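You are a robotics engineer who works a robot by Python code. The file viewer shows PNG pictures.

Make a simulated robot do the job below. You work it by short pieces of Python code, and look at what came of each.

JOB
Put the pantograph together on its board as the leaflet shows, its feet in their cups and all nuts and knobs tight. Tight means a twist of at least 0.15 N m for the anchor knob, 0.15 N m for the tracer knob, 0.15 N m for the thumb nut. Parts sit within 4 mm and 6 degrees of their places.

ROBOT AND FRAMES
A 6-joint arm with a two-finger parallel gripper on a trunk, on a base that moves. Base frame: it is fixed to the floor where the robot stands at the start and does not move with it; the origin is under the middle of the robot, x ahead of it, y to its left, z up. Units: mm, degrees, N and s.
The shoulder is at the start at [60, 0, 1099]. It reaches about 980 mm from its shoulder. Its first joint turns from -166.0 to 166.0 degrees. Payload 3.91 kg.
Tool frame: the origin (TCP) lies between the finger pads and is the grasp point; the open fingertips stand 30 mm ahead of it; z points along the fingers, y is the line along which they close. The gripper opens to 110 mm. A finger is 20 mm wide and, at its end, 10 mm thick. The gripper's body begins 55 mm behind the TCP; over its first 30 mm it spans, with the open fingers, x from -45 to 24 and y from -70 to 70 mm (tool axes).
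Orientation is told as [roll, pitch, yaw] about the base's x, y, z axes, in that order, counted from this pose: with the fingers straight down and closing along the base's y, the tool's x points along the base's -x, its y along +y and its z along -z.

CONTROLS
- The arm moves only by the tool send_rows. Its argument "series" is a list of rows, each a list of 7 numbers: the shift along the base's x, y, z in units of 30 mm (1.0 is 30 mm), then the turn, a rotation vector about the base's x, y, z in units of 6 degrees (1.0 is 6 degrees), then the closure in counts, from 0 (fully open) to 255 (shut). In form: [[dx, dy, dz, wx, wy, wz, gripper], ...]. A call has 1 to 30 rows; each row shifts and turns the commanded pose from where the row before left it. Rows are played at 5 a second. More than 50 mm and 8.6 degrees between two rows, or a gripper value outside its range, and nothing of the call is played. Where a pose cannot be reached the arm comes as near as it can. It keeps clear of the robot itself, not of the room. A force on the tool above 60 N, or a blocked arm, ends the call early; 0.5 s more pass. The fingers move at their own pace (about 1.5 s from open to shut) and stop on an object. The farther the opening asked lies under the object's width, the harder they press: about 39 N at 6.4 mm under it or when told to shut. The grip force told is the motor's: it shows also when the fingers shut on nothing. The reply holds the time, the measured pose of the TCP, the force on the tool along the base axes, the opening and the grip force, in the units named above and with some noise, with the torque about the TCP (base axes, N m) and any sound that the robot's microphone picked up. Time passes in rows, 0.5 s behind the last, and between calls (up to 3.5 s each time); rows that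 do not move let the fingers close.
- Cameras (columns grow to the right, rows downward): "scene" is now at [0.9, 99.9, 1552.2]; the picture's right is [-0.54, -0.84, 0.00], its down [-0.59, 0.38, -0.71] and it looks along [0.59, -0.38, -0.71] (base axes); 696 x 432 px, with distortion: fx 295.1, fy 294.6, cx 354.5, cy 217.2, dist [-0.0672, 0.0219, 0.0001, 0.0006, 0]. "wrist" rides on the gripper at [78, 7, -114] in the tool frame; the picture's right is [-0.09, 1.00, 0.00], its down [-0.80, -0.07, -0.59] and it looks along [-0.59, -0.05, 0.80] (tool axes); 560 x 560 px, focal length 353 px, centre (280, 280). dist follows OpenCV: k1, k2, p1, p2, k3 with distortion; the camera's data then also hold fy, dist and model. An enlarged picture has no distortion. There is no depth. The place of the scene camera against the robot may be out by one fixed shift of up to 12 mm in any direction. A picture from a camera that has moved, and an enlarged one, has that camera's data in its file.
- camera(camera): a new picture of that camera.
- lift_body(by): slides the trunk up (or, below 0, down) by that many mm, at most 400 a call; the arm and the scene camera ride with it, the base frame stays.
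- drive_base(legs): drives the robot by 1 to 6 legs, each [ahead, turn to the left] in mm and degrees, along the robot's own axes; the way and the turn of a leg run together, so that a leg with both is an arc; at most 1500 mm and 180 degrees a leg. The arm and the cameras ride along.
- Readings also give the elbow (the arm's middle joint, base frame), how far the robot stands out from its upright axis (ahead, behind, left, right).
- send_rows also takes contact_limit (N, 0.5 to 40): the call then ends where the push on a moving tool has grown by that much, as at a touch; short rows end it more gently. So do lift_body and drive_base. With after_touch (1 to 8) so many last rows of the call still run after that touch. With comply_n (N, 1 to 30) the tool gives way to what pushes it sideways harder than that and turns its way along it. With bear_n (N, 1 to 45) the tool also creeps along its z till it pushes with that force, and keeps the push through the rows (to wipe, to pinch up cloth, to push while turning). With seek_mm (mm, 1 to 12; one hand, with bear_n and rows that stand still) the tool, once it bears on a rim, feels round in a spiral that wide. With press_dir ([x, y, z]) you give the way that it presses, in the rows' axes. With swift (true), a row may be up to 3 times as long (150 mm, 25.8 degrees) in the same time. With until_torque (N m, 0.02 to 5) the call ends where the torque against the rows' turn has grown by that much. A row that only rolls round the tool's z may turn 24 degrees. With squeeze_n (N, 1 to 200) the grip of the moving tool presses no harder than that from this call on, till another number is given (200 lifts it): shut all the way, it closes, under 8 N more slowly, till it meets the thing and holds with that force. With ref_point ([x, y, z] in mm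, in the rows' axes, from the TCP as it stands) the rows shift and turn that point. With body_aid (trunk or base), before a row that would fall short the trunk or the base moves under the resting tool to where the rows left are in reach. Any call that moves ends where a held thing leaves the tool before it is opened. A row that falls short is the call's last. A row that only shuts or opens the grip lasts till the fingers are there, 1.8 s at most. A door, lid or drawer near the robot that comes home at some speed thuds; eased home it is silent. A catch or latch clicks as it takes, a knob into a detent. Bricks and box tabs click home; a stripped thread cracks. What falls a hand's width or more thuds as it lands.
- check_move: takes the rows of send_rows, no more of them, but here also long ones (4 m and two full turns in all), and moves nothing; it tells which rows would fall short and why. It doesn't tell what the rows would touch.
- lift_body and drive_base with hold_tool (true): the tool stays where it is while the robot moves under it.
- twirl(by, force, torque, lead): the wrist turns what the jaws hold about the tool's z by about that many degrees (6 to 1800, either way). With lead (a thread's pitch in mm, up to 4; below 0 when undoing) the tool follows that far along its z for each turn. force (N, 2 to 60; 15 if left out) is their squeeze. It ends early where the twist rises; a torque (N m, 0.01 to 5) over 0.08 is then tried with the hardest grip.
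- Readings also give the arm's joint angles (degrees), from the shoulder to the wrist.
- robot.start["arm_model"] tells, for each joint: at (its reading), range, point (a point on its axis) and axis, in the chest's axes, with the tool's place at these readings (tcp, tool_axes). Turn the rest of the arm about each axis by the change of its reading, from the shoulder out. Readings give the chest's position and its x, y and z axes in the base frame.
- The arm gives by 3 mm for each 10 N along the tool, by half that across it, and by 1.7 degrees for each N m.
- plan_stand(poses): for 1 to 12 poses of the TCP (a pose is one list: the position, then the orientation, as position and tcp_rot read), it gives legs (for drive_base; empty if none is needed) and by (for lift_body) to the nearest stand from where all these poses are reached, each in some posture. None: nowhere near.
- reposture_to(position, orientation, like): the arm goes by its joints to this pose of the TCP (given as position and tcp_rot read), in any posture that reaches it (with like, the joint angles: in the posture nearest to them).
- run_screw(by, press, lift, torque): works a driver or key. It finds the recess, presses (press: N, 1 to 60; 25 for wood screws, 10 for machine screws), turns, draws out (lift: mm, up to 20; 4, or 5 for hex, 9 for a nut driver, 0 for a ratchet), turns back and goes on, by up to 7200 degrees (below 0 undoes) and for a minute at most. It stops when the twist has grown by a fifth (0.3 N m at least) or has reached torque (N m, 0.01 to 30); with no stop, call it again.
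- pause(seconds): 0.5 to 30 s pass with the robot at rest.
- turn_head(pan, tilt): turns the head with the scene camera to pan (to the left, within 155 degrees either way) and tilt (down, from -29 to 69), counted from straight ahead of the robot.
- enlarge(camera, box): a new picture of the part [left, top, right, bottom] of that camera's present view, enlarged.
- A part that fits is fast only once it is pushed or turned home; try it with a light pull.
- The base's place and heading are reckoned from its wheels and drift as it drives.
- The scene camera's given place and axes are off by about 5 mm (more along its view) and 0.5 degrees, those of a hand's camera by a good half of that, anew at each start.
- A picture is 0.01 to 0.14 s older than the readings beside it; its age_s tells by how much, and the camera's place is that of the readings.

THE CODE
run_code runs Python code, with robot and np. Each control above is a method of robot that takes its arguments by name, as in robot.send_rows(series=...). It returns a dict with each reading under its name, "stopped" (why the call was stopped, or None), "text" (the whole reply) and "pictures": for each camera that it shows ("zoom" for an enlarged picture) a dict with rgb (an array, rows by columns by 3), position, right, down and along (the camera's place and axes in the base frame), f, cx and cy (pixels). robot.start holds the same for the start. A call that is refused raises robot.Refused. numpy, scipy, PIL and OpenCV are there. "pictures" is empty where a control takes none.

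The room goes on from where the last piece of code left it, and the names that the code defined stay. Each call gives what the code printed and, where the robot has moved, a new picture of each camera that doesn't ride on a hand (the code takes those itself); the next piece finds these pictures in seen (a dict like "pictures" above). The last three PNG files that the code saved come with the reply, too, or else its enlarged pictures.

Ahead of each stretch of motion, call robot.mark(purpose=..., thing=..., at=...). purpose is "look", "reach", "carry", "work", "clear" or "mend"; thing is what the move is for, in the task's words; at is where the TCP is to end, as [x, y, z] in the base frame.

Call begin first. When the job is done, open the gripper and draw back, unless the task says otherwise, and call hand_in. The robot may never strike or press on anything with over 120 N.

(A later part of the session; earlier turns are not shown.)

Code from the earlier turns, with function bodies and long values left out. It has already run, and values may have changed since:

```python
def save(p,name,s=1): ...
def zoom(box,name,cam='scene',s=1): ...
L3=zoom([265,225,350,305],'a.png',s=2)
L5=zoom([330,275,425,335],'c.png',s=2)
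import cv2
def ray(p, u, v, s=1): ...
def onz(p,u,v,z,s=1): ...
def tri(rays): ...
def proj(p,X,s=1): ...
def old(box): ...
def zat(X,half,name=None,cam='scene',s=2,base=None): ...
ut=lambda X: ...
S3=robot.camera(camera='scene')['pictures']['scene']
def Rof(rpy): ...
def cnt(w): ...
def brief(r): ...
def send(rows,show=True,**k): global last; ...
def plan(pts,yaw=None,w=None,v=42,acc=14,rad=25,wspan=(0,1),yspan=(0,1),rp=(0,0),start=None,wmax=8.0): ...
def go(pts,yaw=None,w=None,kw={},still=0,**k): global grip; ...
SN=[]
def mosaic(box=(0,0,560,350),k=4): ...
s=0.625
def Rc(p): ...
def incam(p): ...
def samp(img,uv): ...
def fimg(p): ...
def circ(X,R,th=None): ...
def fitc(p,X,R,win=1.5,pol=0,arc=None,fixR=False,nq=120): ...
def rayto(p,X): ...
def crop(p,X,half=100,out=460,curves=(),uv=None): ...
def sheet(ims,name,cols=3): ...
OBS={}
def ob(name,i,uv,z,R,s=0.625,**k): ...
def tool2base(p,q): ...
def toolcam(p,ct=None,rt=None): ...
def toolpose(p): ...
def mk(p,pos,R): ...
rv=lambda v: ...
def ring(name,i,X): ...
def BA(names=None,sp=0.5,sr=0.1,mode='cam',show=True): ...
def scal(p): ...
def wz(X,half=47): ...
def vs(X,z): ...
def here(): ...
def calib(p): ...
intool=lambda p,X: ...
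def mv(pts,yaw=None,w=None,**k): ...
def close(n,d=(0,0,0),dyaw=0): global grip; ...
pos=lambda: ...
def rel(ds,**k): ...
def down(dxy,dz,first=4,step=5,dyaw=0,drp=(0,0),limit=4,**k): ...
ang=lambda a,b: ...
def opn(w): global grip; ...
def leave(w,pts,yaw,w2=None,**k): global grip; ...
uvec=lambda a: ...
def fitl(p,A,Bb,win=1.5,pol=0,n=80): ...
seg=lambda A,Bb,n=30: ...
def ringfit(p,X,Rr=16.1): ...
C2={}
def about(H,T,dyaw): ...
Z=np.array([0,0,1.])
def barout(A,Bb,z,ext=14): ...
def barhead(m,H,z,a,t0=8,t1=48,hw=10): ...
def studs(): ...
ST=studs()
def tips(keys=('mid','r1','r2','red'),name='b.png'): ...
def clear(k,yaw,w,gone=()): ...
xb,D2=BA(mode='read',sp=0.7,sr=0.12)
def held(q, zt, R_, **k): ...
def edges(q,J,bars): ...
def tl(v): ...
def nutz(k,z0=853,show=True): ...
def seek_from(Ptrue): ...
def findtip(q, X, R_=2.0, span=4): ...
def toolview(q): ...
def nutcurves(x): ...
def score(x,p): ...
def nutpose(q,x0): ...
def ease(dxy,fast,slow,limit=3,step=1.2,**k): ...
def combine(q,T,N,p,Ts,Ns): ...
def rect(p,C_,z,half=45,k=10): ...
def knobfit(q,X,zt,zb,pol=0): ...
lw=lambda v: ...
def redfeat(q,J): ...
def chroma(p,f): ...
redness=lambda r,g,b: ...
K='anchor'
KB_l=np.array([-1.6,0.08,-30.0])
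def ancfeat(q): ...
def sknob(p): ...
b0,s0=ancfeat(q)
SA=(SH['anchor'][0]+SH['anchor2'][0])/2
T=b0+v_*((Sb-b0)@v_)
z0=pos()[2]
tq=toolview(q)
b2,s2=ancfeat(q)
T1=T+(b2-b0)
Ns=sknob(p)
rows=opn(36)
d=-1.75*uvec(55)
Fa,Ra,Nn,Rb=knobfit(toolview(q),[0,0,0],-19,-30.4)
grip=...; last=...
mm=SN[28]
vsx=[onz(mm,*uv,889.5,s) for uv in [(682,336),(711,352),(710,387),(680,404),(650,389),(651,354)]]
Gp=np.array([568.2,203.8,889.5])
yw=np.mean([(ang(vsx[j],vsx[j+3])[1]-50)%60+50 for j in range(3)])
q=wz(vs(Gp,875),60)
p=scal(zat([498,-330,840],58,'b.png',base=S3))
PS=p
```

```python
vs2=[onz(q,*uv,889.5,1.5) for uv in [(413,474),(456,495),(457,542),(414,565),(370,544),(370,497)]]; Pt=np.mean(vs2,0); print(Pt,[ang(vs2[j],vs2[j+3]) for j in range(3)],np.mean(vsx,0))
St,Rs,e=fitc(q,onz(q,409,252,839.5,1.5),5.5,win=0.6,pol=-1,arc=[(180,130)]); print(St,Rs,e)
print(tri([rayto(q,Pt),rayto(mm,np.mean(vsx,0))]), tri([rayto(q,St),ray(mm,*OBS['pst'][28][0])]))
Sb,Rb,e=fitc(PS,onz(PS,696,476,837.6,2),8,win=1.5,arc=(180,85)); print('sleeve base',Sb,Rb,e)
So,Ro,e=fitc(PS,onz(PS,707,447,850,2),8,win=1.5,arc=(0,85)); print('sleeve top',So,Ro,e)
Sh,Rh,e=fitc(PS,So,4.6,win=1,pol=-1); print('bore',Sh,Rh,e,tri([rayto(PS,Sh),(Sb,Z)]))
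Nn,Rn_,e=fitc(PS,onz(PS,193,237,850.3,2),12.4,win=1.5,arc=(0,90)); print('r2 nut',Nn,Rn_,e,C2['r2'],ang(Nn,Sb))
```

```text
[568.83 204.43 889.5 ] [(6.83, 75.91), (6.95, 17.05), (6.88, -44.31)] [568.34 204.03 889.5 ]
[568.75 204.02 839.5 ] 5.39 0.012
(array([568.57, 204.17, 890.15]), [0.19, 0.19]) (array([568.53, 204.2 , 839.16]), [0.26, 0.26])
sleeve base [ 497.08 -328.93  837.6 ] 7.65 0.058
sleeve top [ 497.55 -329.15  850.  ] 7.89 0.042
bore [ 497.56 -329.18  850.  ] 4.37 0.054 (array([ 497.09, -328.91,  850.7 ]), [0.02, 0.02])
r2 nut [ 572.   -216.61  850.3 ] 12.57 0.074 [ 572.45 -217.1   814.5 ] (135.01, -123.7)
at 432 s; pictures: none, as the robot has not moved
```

```python
SLV=np.array([497.1,-329.0,850.7])
X=onz(q,*proj(q,Pt),890)
mv([vs(X,918),vs(X,896)],yaw=77,v=16,acc=8)
close(25)
assert 3<last['width']<9
robot.mark(purpose='carry',thing='pencil',at=list(vs(SLV,902)))
P0=pos()
mv([vs(P0,940),vs(P0,985),vs(SLV,985),vs(SLV,950)],yaw=20,rad=25,yspan=(0.15,0.92),v=38,acc=9)
qh=q=wz(vs(SLV,880),75); save(q,'a.png',1.5)
p=scal(zat(vs(SLV,880),58,base=S3)); sheet([crop(p,vs(SLV,880),110,out=660)],'b.png',1)
```

```text
pos [570.0, 203.6, 896.3] rot [0.0, -0.1, 76.9] F [1.3, 0.4, -0.3] M [0.02, 0.01, 0.02] w 23.7 gf 0.1 t 433.3 stop None
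   > joints allow a turn about the tool's z of: [210.0, -130.0]
  err [ 1.23 -0.59  0.3 ]
pos [569.0, 203.6, 896.2] rot [0.0, -0.1, 76.9] F [0.2, 0.0, 0.5] M [0.02, 0.0, -0.02] w 5.6 gf 24.0 t 434.9 stop None
   > mean force: [-0.06, -0.09, 0.06]
   > joints allow a turn about the tool's z of: [210.0, -130.0]
pos [496.8, -330.6, 949.1] rot [-0.3, 0.1, 20.2] F [0.0, -0.3, -0.3] M [0.01, 0.04, 0.06] w 5.6 gf 24.2 t 439.4 stop None
   > joints allow a turn about the tool's z of: [210.0, -130.0]
  err [-0.3 -1.6 -0.9]
at 439 s; pictures: scene, a.png, b.png
```

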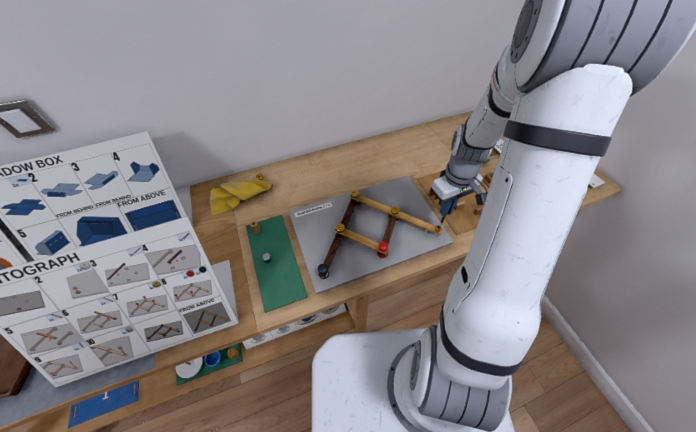

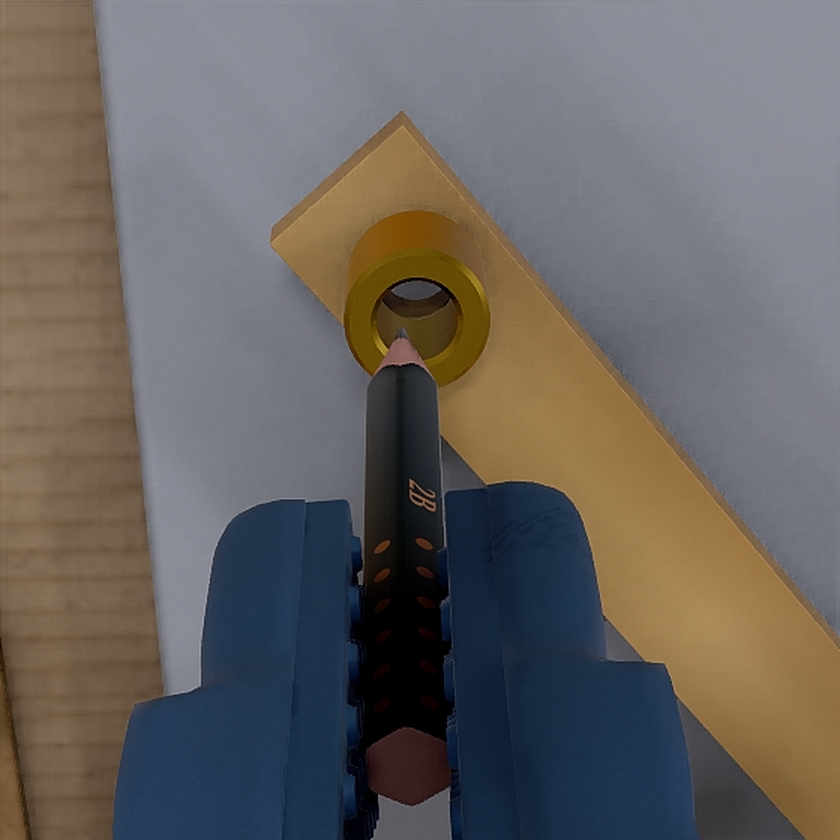

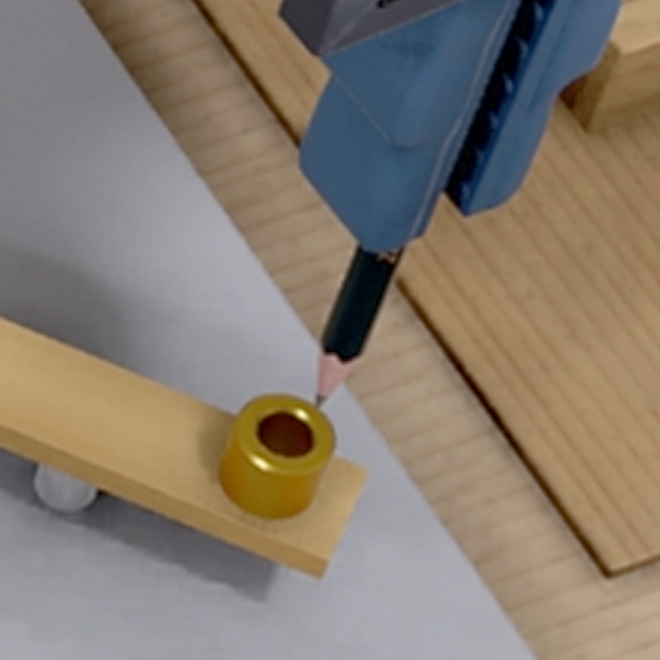

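```python
def uncrop(p,X,half,out,uv): return proj(p,X)-half+np.array(uv)*2*half/out
Hw,Rw,e=fitc(q,onz(q,417,318,850.7,1.5),4.4,win=0.5); print(Hw,Rw,e)
Ow,Rw,e=fitc(q,Hw,7.9,win=0.5,arc=[(65,40),(-65,40)]); print(Ow,Rw,e)
Hs,Rs,e=fitc(p,SLV,4.4,win=1,pol=-1); print(Hs,Rs,e)
H3,e=tri([rayto(q,Hw),rayto(p,Hs)]); print(H3,e)
Tp3,e=tri([ray(q,402,329,1.5),ray(p,*uncrop(p,vs(SLV,880),110,660,(319,405)))]); print(Tp3,e,intool(q,Tp3),'offset',H3-Tp3)
top=onz(q,409,766,q['P'][2]-6,1.5); print(intool(q,top))
```

```text
[ 497.72 -329.1   850.7 ] 4.49 0.054
[ 497.77 -329.07  850.7 ] 8.0 0.016
[ 497.19 -328.8   850.7 ] 4.43 0.049
[ 497.87 -329.08  849.88] [0.15, 0.15]
[ 495.5  -331.39  861.1 ] [0.17, 0.17] [ 1.34  0.17 88.  ] offset [  2.37   2.31 -11.23]
[-0.02 -0.    6.  ]
at 439 s; pictures: none, as the robot has not moved
```

```python
tipl=intool(q,Tp3)
rel([[2.1,2.2,-7],[2.1,2.2,-16]],yaw=20,v=8,acc=5,rp=tuple(last['tcp_rot'][:2]))
q=wz(vs(SLV,860),55)
Ow,Rw,e=fitc(q,vs(Hw,850.3),8.0,win=2,arc=[(65,40),(-65,40)]); print(Ow,Rw,e)
Ow=onz(q,*proj(q,Ow),q['position'][2]-(q['position'][2]-850.3)*8.0/Rw)
print('wrist',Ow,Ow-tl(tipl))
p=scal(zat(vs(SLV,865),58,base=S3))
def shaft(p,X,zs):
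    v=uvec(ang(p['position'],X)[1]+90); rr=np.linspace(-7,7,141); o=[]
    for z in zs:
        I=samp(fimg(p),proj(p,vs(X,z)+rr[:,None]*v)).sum(1); g=np.gradient(I); o.append((round((rr[g.argmin()]+rr[g.argmax()])/2,2),round(rr[g.argmax()]-rr[g.argmin()],1)))
    return v,[(float(a_),float(b_)) for a_,b_ in o]
print('scene',shaft(p,Hs,[868,871,874,877,880]))
sheet([cv2.resize(q['rgb'],(500,500)),crop(p,vs(SLV,862),70,out=500)],'a.png',2)
```

```text
pos [499.7, -327.0, 935.3] rot [-0.2, 0.0, 19.7] F [0.4, -0.2, -1.4] M [0.01, 0.01, -0.05] w 5.6 gf 23.6 t 440.7 stop None
   > joints allow a turn about the tool's z of: [210.0, -130.0]
  err [0.8 1.4 2.2]
[ 499.13 -329.11  850.3 ] 6.61 0.073
wrist [ 514.53 -325.2   808.54] [ 16.04   2.38 -38.76]
scene (array([0.53, 0.85, 0.  ]), [(1.5, 6.4), (1.5, 6.4), (1.5, 6.4), (1.6, 6.4), (1.6, 6.4)])
at 441 s; pictures: scene, a.png
```

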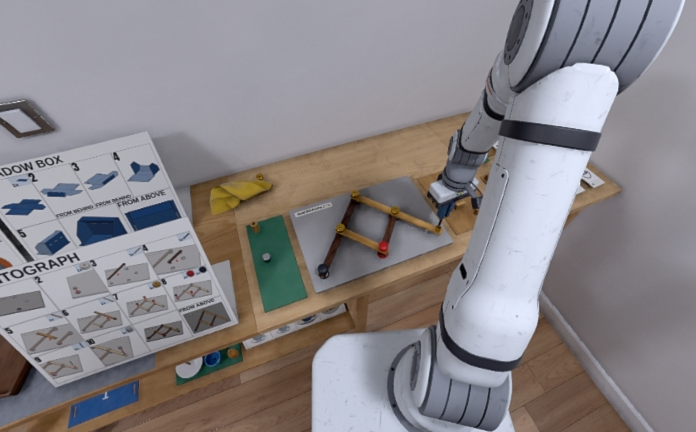

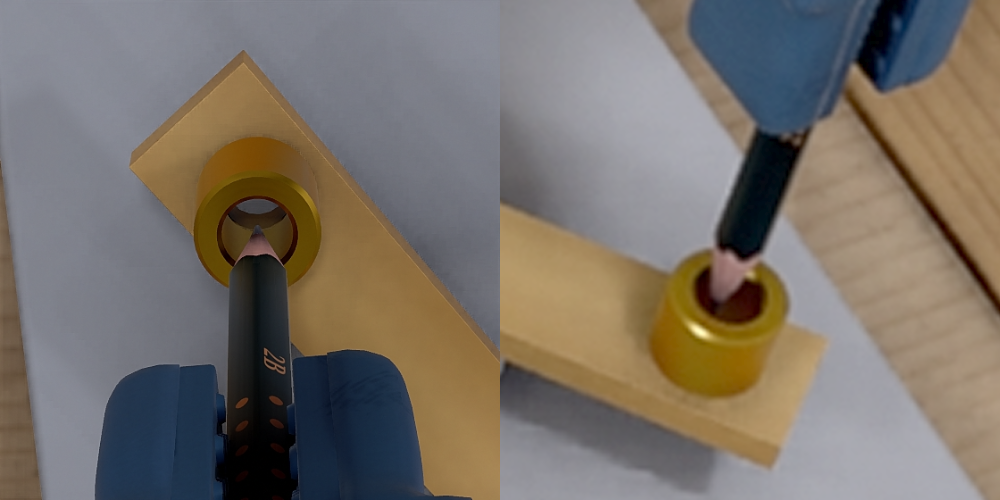

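```python
rows=[[-1.6/30,-0.75/30,-1/30,0,0,0,grip]]+[[0,0,-3.5/30,0,0,0,grip]]*8+[[0,0,-1.2/30,0,0,0,grip]]*9
send(rows,contact_limit=3.5)
q=wz(vs(SLV,845),60); p=scal(zat(vs(SLV,845),58,base=S3)); print('tip',tl(tipl))
sheet([cv2.resize(q['rgb'],(560,560)),crop(p,vs(SLV,842),85,out=560,curves=[np.array([vs(SLV,812.5)])])],'a.png',2)
```

```text
pos [498.3, -328.5, 900.9] rot [-0.2, 0.1, 19.7] F [1.0, 0.2, 1.7] M [0.01, 0.03, 0.02] w 5.6 gf 23.7 t 444.1 stop stopped in row 15: the force on the tool changed by as much as was asked; the commanded pose now lies on the row's line, as far along as the tool got
   > joints allow a turn about the tool's z of: [210.0, -130.0]
   > stopped in row 15: the force on the tool changed by as much as was asked; the commanded pose now lies on the row's line, as far along as the tool got
tip [ 496.94 -329.13  812.9 ]
at 444 s; pictures: scene, a.png
```

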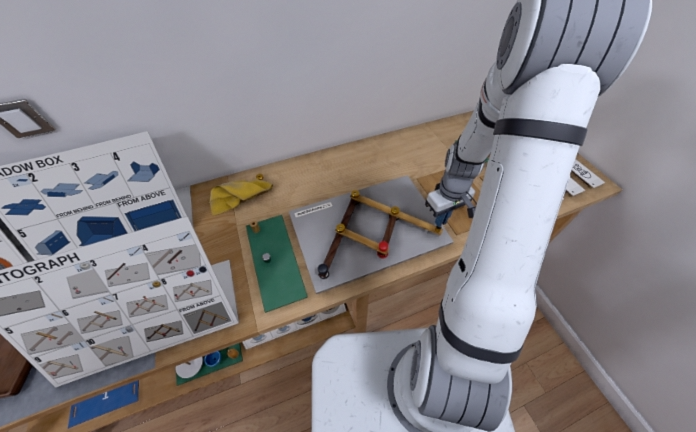

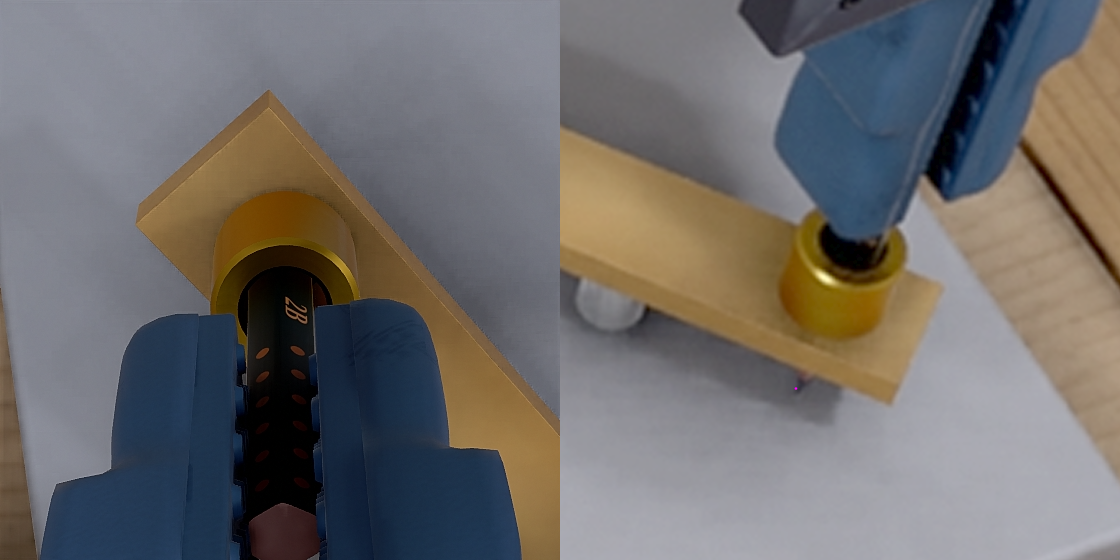

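```python
robot.mark(purpose='clear',thing='pencil',at=list(vs(pos(),940)))
send(opn(33),show=False)
Gp=D2['cap']
robot.mark(purpose='reach',thing='pencil weight',at=list(vs(Gp,842)))
mv([vs(pos(),962),vs(Gp,925),vs(Gp,870)],yaw=30,rad=25,yspan=(0.2,0.85))
q=wz(Gp,55); X,R_,e=fitc(q,Gp,9.14,win=1.8); print(X,R_,e)
Xo,Ro,e=fitc(q,X-[0,0,2],11.1,win=1,arc=(0,90)); print(Xo,Ro,e)
Xl,Rl,e=fitc(q,vs(X,808),11.1,win=1.5,arc=(180,60)); print(Xl,Rl,e)
PP=p=scal(zat(vs(SLV,865),58,base=S3))
sheet([crop(q,Gp-[0,0,8],190,out=560,curves=[circ(X,R_),circ(Xo,Ro),circ(Xl,Rl)]),crop(p,vs(SLV,860),100,out=560,curves=[np.array([vs(SLV,812.5),vs(SLV,895)])])],'a.png',2)
```

```text
pos [462.6, 164.6, 871.2] rot [-0.2, -0.3, 29.9] F [-1.1, -1.7, -1.2] M [-0.01, 0.0, 0.01] w 32.9 gf 0.2 t 448.6 stop None
   > joints allow a turn about the tool's z of: [150.0, -180.0]
  err [0.58 2.62 1.2 ]
[461.38 161.66 826.21] 9.07 0.009
[461.36 161.65 824.21] 11.1 0.01
[460.85 161.4  808.  ] 10.99 0.008
at 449 s; pictures: scene, a.png
```

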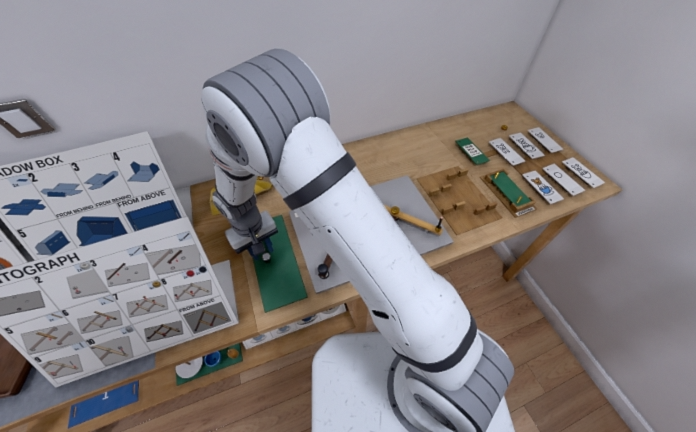

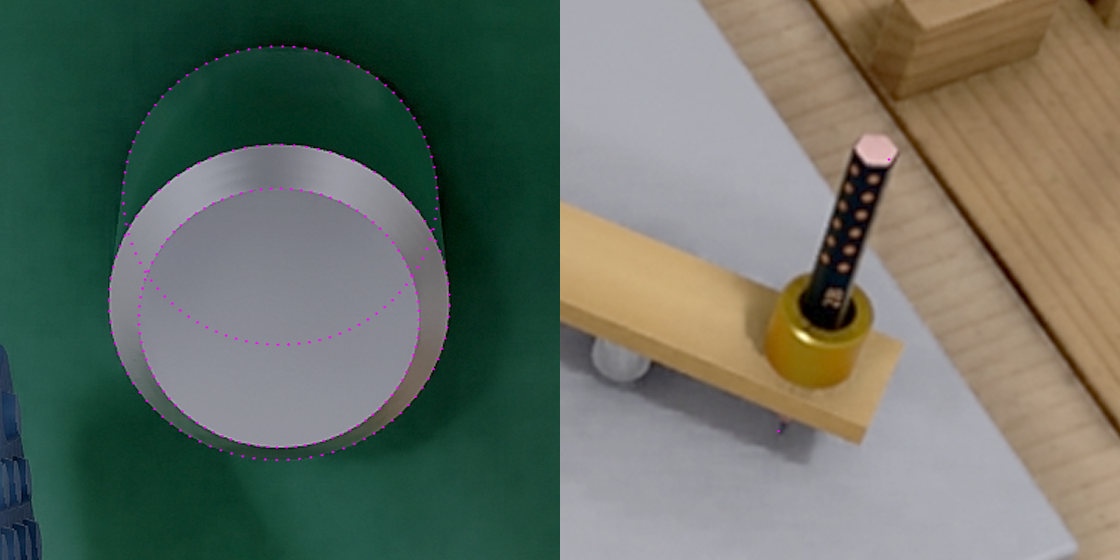

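```python
Ptop=onz(PP,*uncrop(PP,vs(SLV,860),100,560,(875.5-560,150)),895); print(Ptop)
X=X+0.45*uvec(30)
mv([vs(X,860),vs(X,841.5)],yaw=30,v=16,acc=8)
close(35)
assert 18<last['width']<24
robot.mark(purpose='carry',thing='pencil weight',at=list(vs(Ptop,917)))
st=seek_from(vs(Gp,842))
mv([vs(st['position'],930),vs(Ptop,972)+[-3,40,0],vs(Ptop,958)],yaw=25,rad=25,yspan=(0.2,1.0),v=38,acc=11,start=st)
qh=q=wz(vs(Ptop,900),75); save(q,'a.png',1.5)
tq=toolview(q); Ct,Rc_,e=fitc(tq,[0,0,-16],9.14,win=1.5); print(Ct,Rc_,e); print(fitc(tq,Ct-[0,0,19.3],11.1,win=1.5,arc=(180,55)))
p=scal(zat(vs(Ptop,910),58,base=S3)); sheet([crop(p,vs(Ptop,910),100,out=600)],'b.png',1)
```

```text
[ 499.22 -327.28  895.  ]
pos [462.3, 158.7, 840.5] rot [0.1, 0.3, 30.0] F [0.4, 0.9, -0.3] M [0.01, 0.02, 0.01] w 32.9 gf 0.1 t 449.8 stop None
   > joints allow a turn about the tool's z of: [160.0, -180.0]
  err [ 0.53 -3.18 -1.  ]
pos [462.2, 158.8, 840.7] rot [0.1, 0.4, 30.3] F [0.2, 0.4, -0.1] M [0.0, 0.0, 0.01] w 21.3 gf 34.0 t 451.2 stop None
   > mean force: [-0.07, -0.31, 0.11]
   > joints allow a turn about the tool's z of: [160.0, -180.0]
pos [497.9, -328.6, 955.7] rot [0.2, 0.1, 25.0] F [-0.3, 0.1, -0.4] M [0.0, 0.02, 0.0] w 21.0 gf 34.4 t 455.5 stop None
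   > joints allow a turn about the tool's z of: [210.0, -130.0]
  err [-1.32 -1.32 -2.3 ]
[ -0.65  -0.11 -16.  ] 8.94 0.142
(array([  0.5,  -1. , -35.3]), 11.23, 0.104)
at 455 s; pictures: scene, a.png, b.png
```

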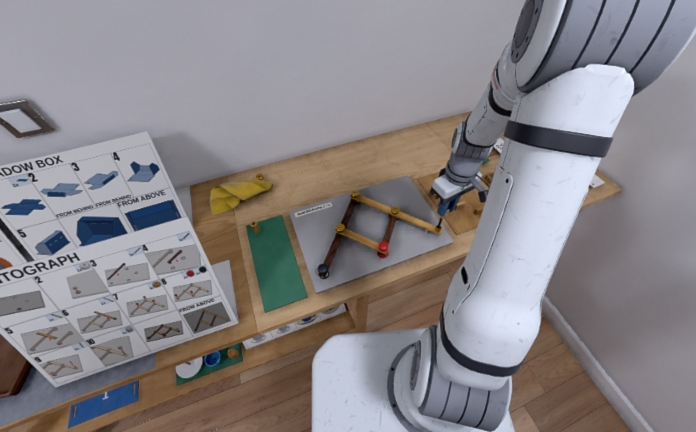

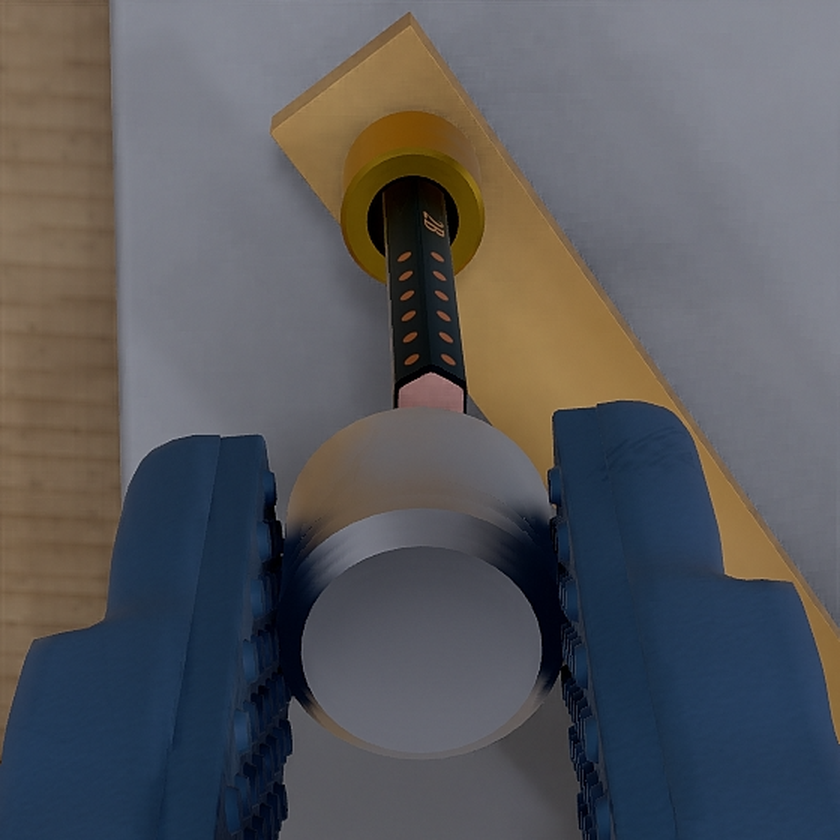

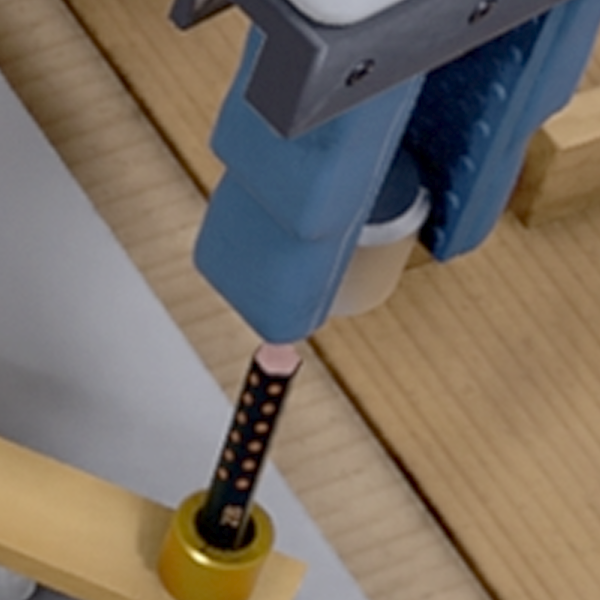

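```python
Ct,Rc_,e=fitc(tq,onz(tq,422,650,-15,1.5),9.14,win=0.8,arc=(180,120)); print('top',Ct,Rc_,e)
Ct=tq['position']+(Ct-tq['position'])*9.14/Rc_; print(Ct)
Cl,Rl,e=fitc(tq,Ct-[0,0,19.3],11.1,win=1.5,arc=(180,55),fixR=True); print('low',Cl,e)
# near vertex of the pencil's end and its two flats
nv=onz(q,431,372,895,1.5); fl=(onz(q,399,398,895,1.5)+onz(q,463,398,895,1.5))/2
u_=uvec(25); v_=uvec(115); T=nv+3.45*uvec(20); T=T+v_*((fl-T)@v_); print('pencil top',T)
Hw,Rw,e=fitc(q,onz(q,413,220,850.3,1.5),8.0,win=0.8,arc=[(65,35),(-65,35)]); print('sleeve',Hw,Rw,e)
Hs,Rs,e=fitc(p,vs(SLV,850.3),7.9,win=1,arc=[(70,30),(-70,30)]); print('scene sleeve',Hs,Rs,e)
Ts=onz(p,*uncrop(p,vs(Ptop,910),100,600,(277.5,358)),895); print('scene pencil',Ts)
CL=np.array([(Ct[0]+Cl[0])/2,0.08,Cl[2]])
Cs,_,e=fitc(p,lw(CL),11.1,win=2,arc=(-130,40),fixR=True); print('scene cap',Cs,e,lw(CL))
Tt=combine(q,T,lw(CL),p,Ts,Cs)
sheet([crop(tq,[0,0,-26],150,out=560,curves=[circ(Ct,9.14),circ(Cl,11.1)]),crop(p,vs(Ptop,915),60,out=560,curves=[circ(Cs,11.1)[::2],circ(Ts,3.3)[::5]])],'a.png',2)
```

```text
top [  2.21   0.01 -15.  ] 9.15 0.016
[  2.13   0.01 -14.86]
low [  1.93   0.01 -34.16] 0.01
pencil top [ 499.86 -325.96  895.  ]
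sleeve [ 498.24 -328.    850.3 ] 8.09 0.02
scene sleeve [ 497.85 -329.25  850.3 ] 7.68 0.025
scene pencil [ 499.15 -327.38  895.  ]
scene cap [ 498.61 -328.06  921.54] 0.032 [ 499.6  -327.59  921.54]
 combined z [896.54] res px [-0.12 -0.23] offset [ -0.38   1.35 -25.  ] wrist only [  0.26   1.62 -26.54] scene only [  0.55   0.67 -26.54]
at 455 s; pictures: a.png
```

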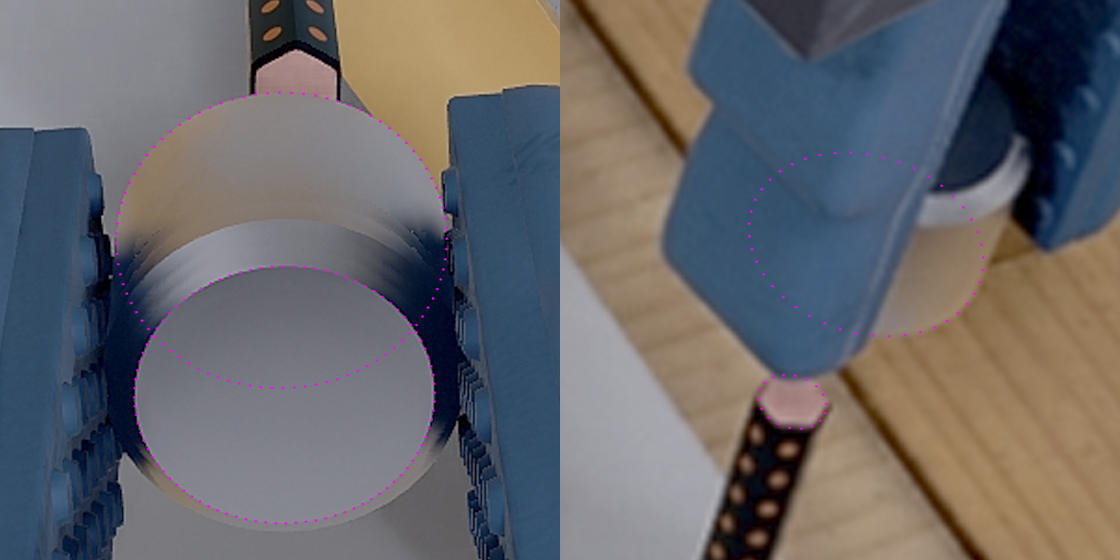

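```python
rel([[-0.3,1.2,-10],[-0.3,1.2,-21]],yaw=25,v=10,acc=6,rp=tuple(last['tcp_rot'][:2]))
def capcheck():
    global q,p
    q=wz(tl([4,0,45]),70)
    H1,R1,e=fitc(q,Hw,8.0,win=2.0,arc=[(65,35),(-65,35)],fixR=True); H1,R1,e=fitc(q,H1,8.05,win=0.6,arc=[(65,35),(-65,35)]); print('sleeve',H1,R1,e)
    T1=T+H1-Hw
    p=scal(zat(vs(Ptop,895),58,base=S3)); Cs,_,e=fitc(p,lw(CL)+[-0.5,-0.3,0],11.1,win=2,arc=(-130,40),fixR=True); print('scene cap',Cs,e,lw(CL))
    Tt=combine(q,T1,lw(CL),p,Ts,Cs)
    tq=toolview(q); print('held',fitc(tq,Ct,9.14,win=0.8,arc=(180,120)),fitc(tq,Cl,11.1,win=1,arc=(180,55),fixR=True))
    sheet([crop(q,tl([4,0,45]),250,out=560,curves=[circ(H1,R1),seg(H1,T1,20)]),crop(p,vs(Ptop,890),80,out=560,curves=[circ(Cs,11.1)[::2],circ(Ts,3.3)[::5]])],'a.png',2)
capcheck()
```

```text
pos [497.7, -328.8, 934.3] rot [0.2, 0.1, 24.8] F [-0.1, -0.5, -1.3] M [-0.01, 0.01, 0.0] w 21.0 gf 34.2 t 456.8 stop None
   > joints allow a turn about the tool's z of: [210.0, -130.0]
  err [ 0.1 -1.4 -0.4]
sleeve [ 497.52 -329.22  850.3 ] 8.06 0.011
scene cap [ 499.62 -328.09  900.14] 0.154 [ 499.4  -327.79  900.14]
 combined z [894.84] res px [-0.12 -0.3 ] offset [-0.18  0.64 -5.3 ] wrist only [-0.26  0.61 -5.14] scene only [-0.47  0.7  -5.14]
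held (array([  2.12,   0.02, -14.86]), 9.14, 0.01) (array([  1.92,   0.01, -34.16]), 11.1, 0.009)
at 457 s; pictures: scene, a.png
```

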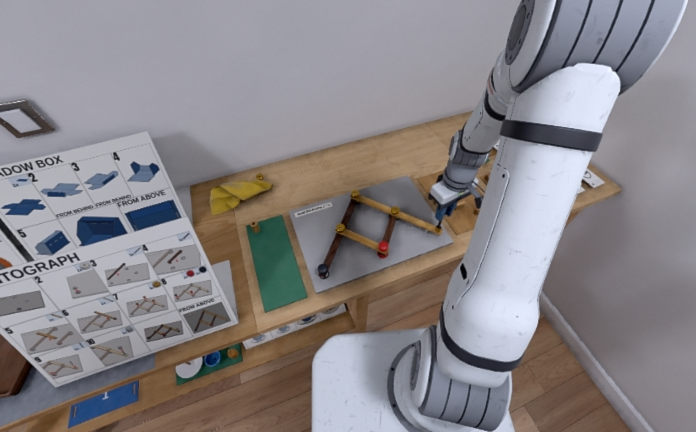

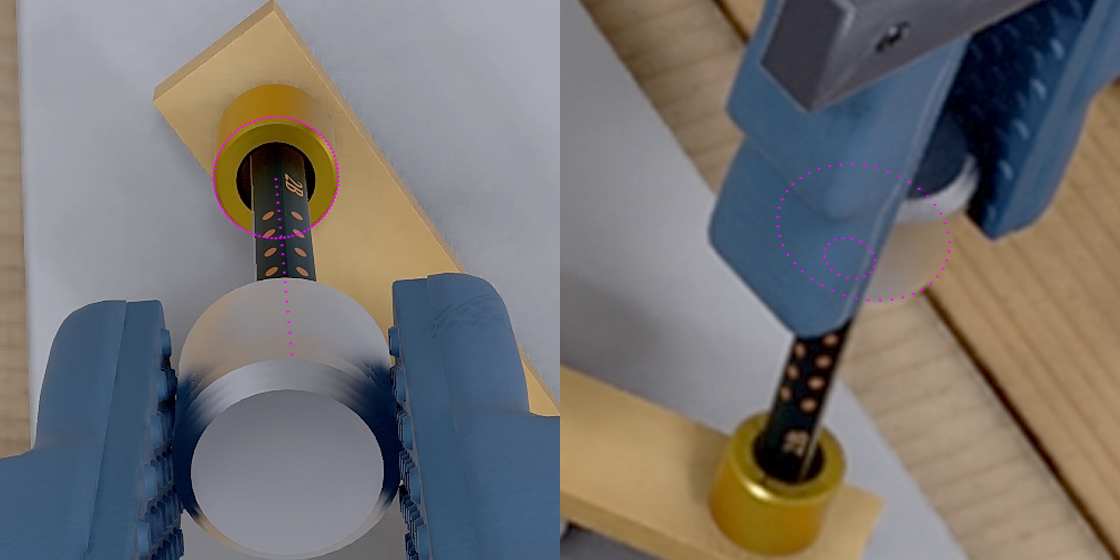

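```python
z0=pos()[2]
rows=[[-0.45/30,0.5/30,-1.5/30,0,0,0,grip]]+[[0,0,-1.2/30,0,0,0,grip]]*6+[[-0.2/30,-0.26/30,-1.2/30,0,0,0,grip]]*6+[[0,0,-1.2/30,0,0,0,grip]]*7
send(rows,contact_limit=3); print('went down',z0-pos()[2])
capcheck()
```

```text
pos [496.9, -329.2, 919.1] rot [0.2, 0.1, 24.8] F [0.3, 0.6, 1.2] M [0.01, -0.03, 0.01] w 21.0 gf 33.8 t 460.5 stop stopped in row 16: the force on the tool changed by as much as was asked; the commanded pose now lies on the row's line, as far along as the tool got
   > joints allow a turn about the tool's z of: [210.0, -130.0]
   > stopped in row 16: the force on the tool changed by as much as was asked; the commanded pose now lies on the row's line, as far along as the tool got
went down 15.199999999999932
sleeve [ 497.79 -328.07  850.3 ] 8.1 0.016
scene cap [ 498.34 -328.83  884.94] 0.169 [ 498.6  -328.19  884.94]
 combined z [896.1] res px [-0.09 -0.3 ] offset [ 0.22  1.91 11.16] wrist only [ 0.81  2.16 10.06] scene only [ 0.81  1.44 10.06]
held (array([  2.12,   0.01, -14.86]), 9.14, 0.011) (array([  1.92,   0.02, -34.16]), 11.1, 0.014)
at 460 s; pictures: scene, a.png
```

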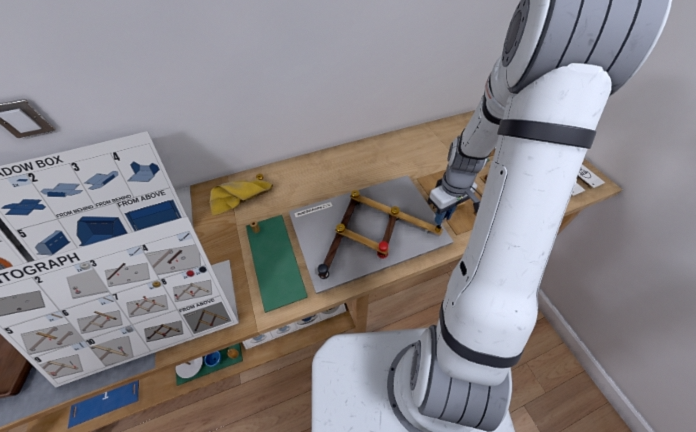

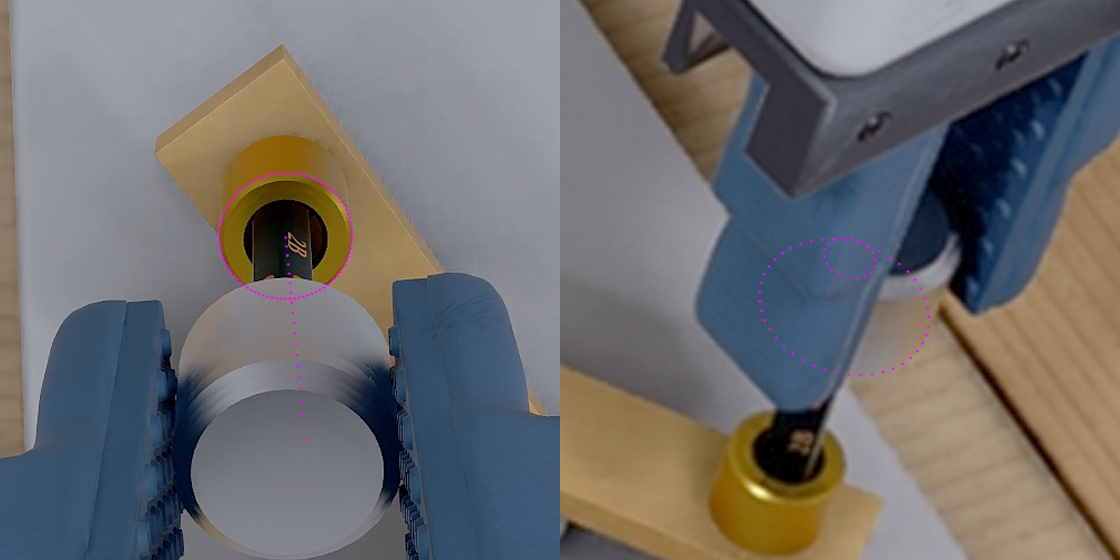

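```python
sheet([crop(L5,None,half=135,out=1080,uv=(202,160))],'a.png',1)
sheet([crop(L3,None,half=85,out=850,uv=(400,330))],'b.png',1)
```

```text
at 460 s; pictures: a.png, b.png
```

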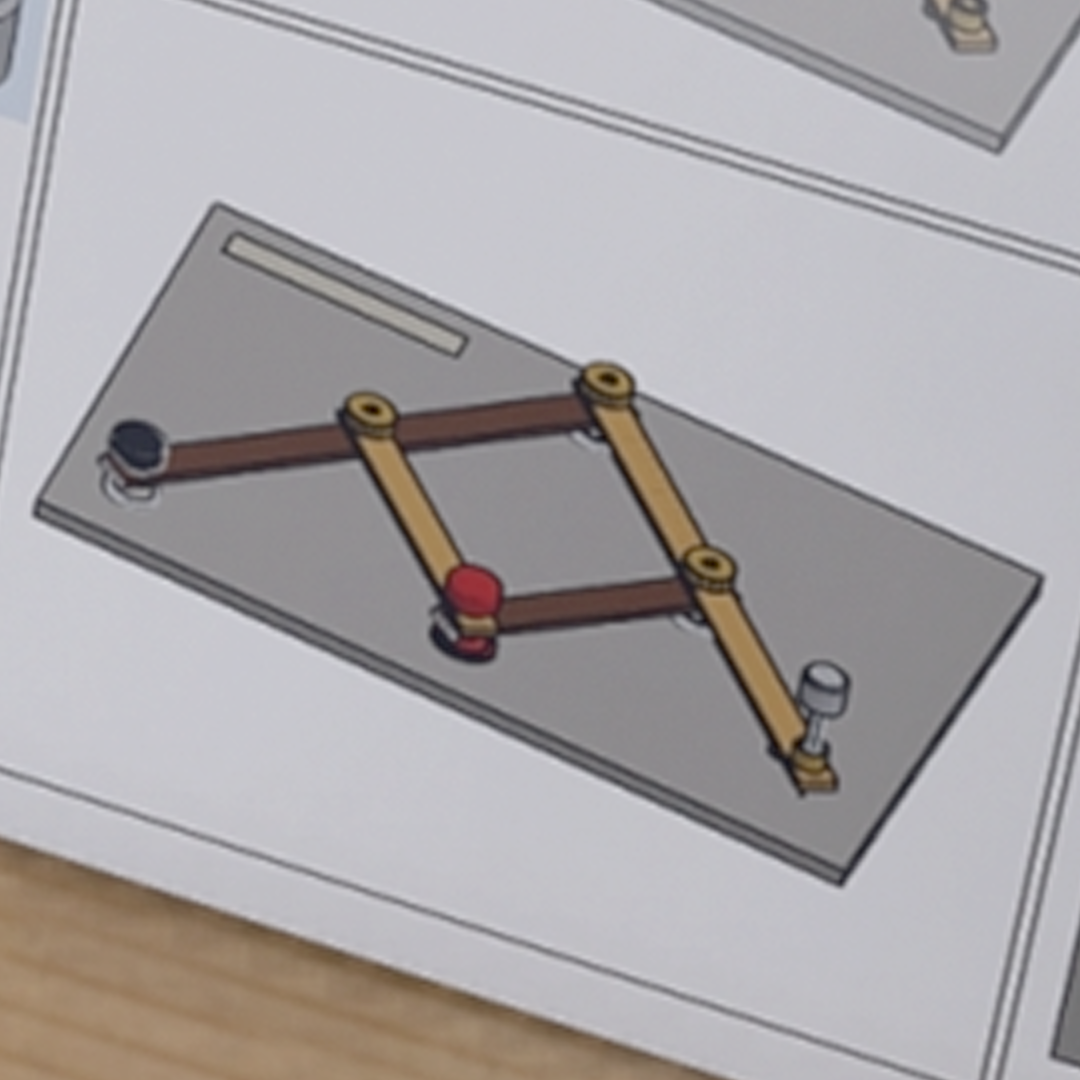

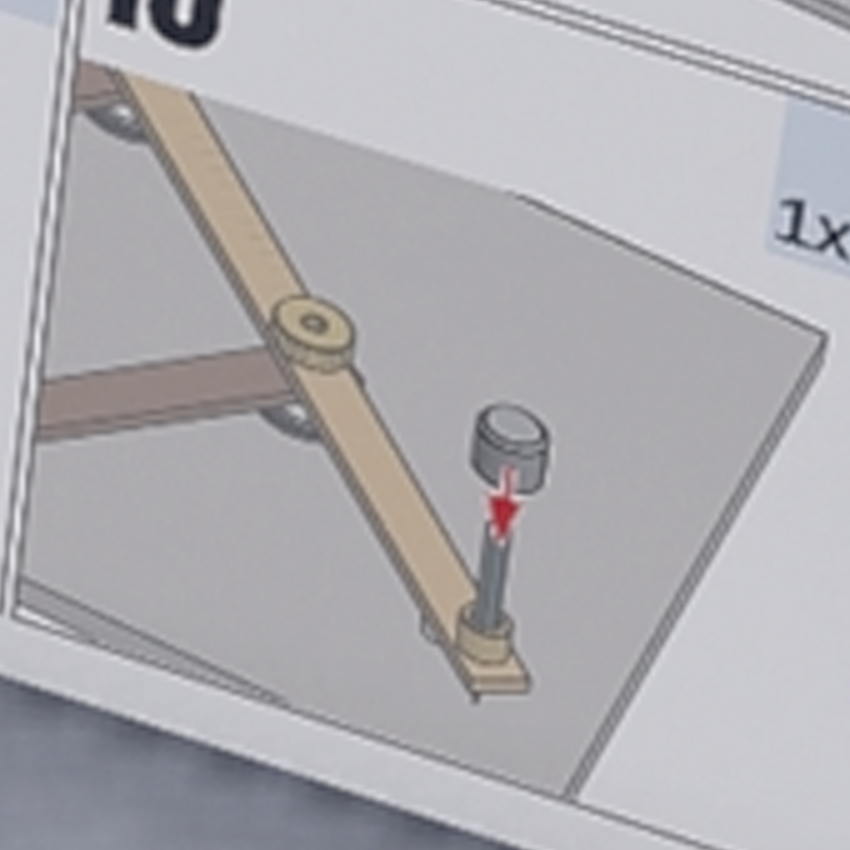

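```python
robot.mark(purpose='work',thing='pencil weight',at=list(pos()-[0,0,1]))
Hb=intool(q,fitc(q,vs(Hw,850.3)+[-0.45,-0.07,0],8.1,win=0.6,arc=[(65,35),(-65,35)])[0]); uvb=proj(q,tool2base(q,Hb)); qb=q
send([[0,0,-0.8/30,0,0,0,grip]]*7,contact_limit=6)
capcheck()
rb=toolview(qb); print(onz(rb,*uvb,-68.8), onz(toolview(q),*proj(q,fitc(q,vs(Hw,850.3)+[-0.45,-0.07,0],8.1,win=1.2,arc=[(65,35),(-65,35)])[0]),-68.8))
```

```text
pos [497.2, -328.9, 918.9] rot [0.2, 0.1, 24.8] F [0.2, 0.2, 1.9] M [0.0, 0.01, 0.0] w 21.0 gf 34.1 t 461.7 stop stopped in row 4: the force on the tool changed by as much as was asked; the commanded pose now lies on the row's line, as far along as the tool got
   > joints allow a turn about the tool's z of: [210.0, -130.0]
   > stopped in row 4: the force on the tool changed by as much as was asked; the commanded pose now lies on the row's line, as far along as the tool got
sleeve [ 497.84 -328.13  850.3 ] 8.09 0.015
scene cap [ 498.69 -328.49  884.74] 0.076 [ 498.9  -327.89  884.74]
 combined z [896.07] res px [-0.13 -0.44] offset [-0.02  1.56 11.33] wrist only [ 0.55  1.79 10.26] scene only [ 0.47  1.1  10.26]
held (array([  2.12,   0.01, -14.86]), 9.14, 0.011) (array([  1.92,   0.01, -34.16]), 11.1, 0.013)
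[  1.4    0.41 -68.8 ] [  1.09   0.18 -68.8 ]
at 462 s; pictures: scene, a.png
```

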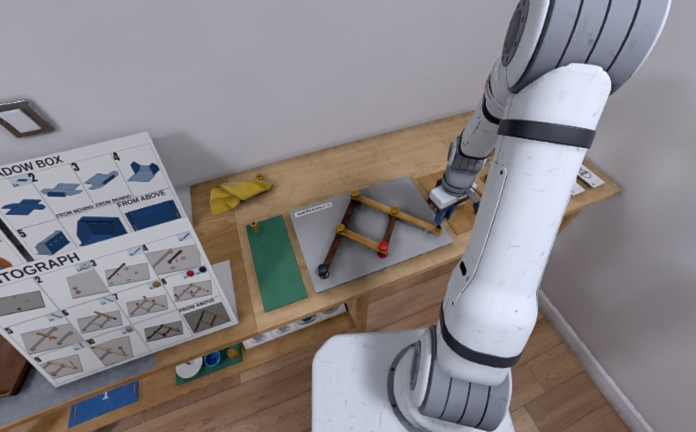

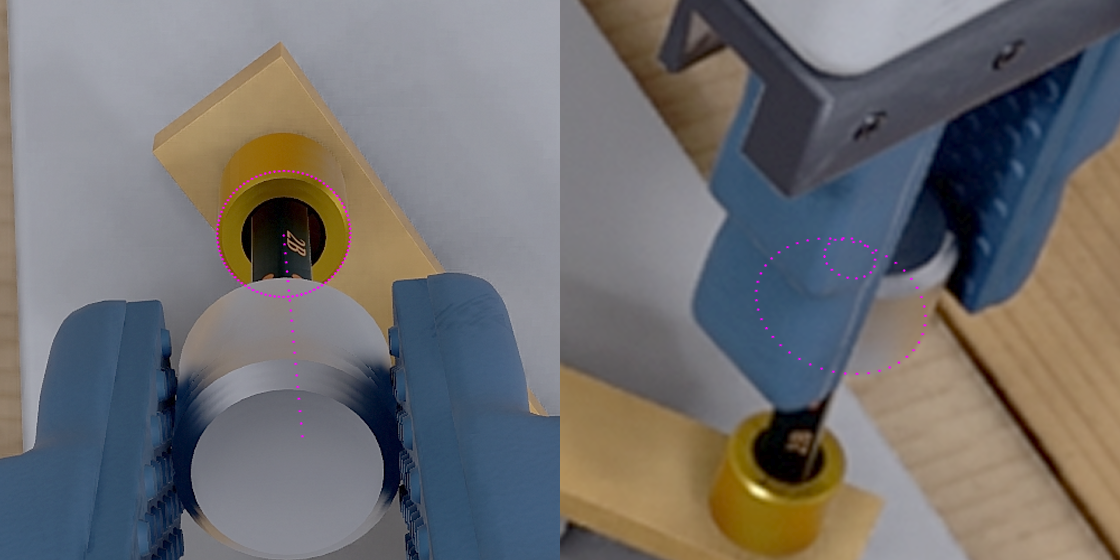

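```python
robot.mark(purpose='clear',thing='pencil weight',at=[420,-480,1040])
send(opn(48),show=False)
mv([vs(pos(),985),[420,-480,1040]],yaw=15,rad=30,yspan=(0.25,1))
p=scal(zat([510,-140,835],105,'a.png',base=S3))
ims=[]
for k,X in [('anchor',C2['anchor']),('red',C2['red']),('r2',C2['r2']),('mid',(C2['anchor']+C2['r1'])/2),('r1',C2['r1'])]:
    p=scal(zat(vs(X,835),58,base=S3)); ims.append(crop(p,vs(X,832),65,curves=[circ(vs(X,814.5),16 if k!='anchor' else 13.8)[::3]] if k!='mid' else []))
    if k in('r1','r2','mid'): print(k,fitc(p,vs(X,850.3),12.45,win=1.5,arc=(0,90)),X)
NOM=2*C2['r2']-C2['r1']
p=scal(zat(vs(SLV,865),58,base=S3)); ims.append(crop(p,vs(SLV,862),105,curves=[circ(vs(NOM,904.3),9.14)[::3],np.array([vs(NOM,812.5)])]))
print('weight',fitc(p,vs(NOM,904.3),9.14,win=3.5),NOM)
sheet(ims,'b.png')
```

```text
pos [421.1, -478.8, 1037.8] rot [0.0, -0.2, 15.2] F [-0.1, 0.4, 1.0] M [-0.01, -0.01, 0.0] w 48.3 gf 0.1 t 465.0 stop None
   > joints allow a turn about the tool's z of: [230.0, -110.0]
  err [ 1.1  1.2 -2.2]
r2 (array([ 572.04, -216.66,  850.3 ]), 12.47, 0.101) [ 572.45 -217.1   814.5 ]
mid (array([522.97, -50.36, 850.3 ]), 12.57, 0.071) [522.64 -50.5  814.5 ]
r1 (array([ 647.03, -103.81,  850.3 ]), 12.29, 0.073) [ 646.68 -104.45  814.5 ]
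weight (array([ 496.09, -325.86,  904.3 ]), 10.98, 0.086) [ 498.21 -329.74  814.5 ]
at 465 s; pictures: scene, a.png, b.png
```

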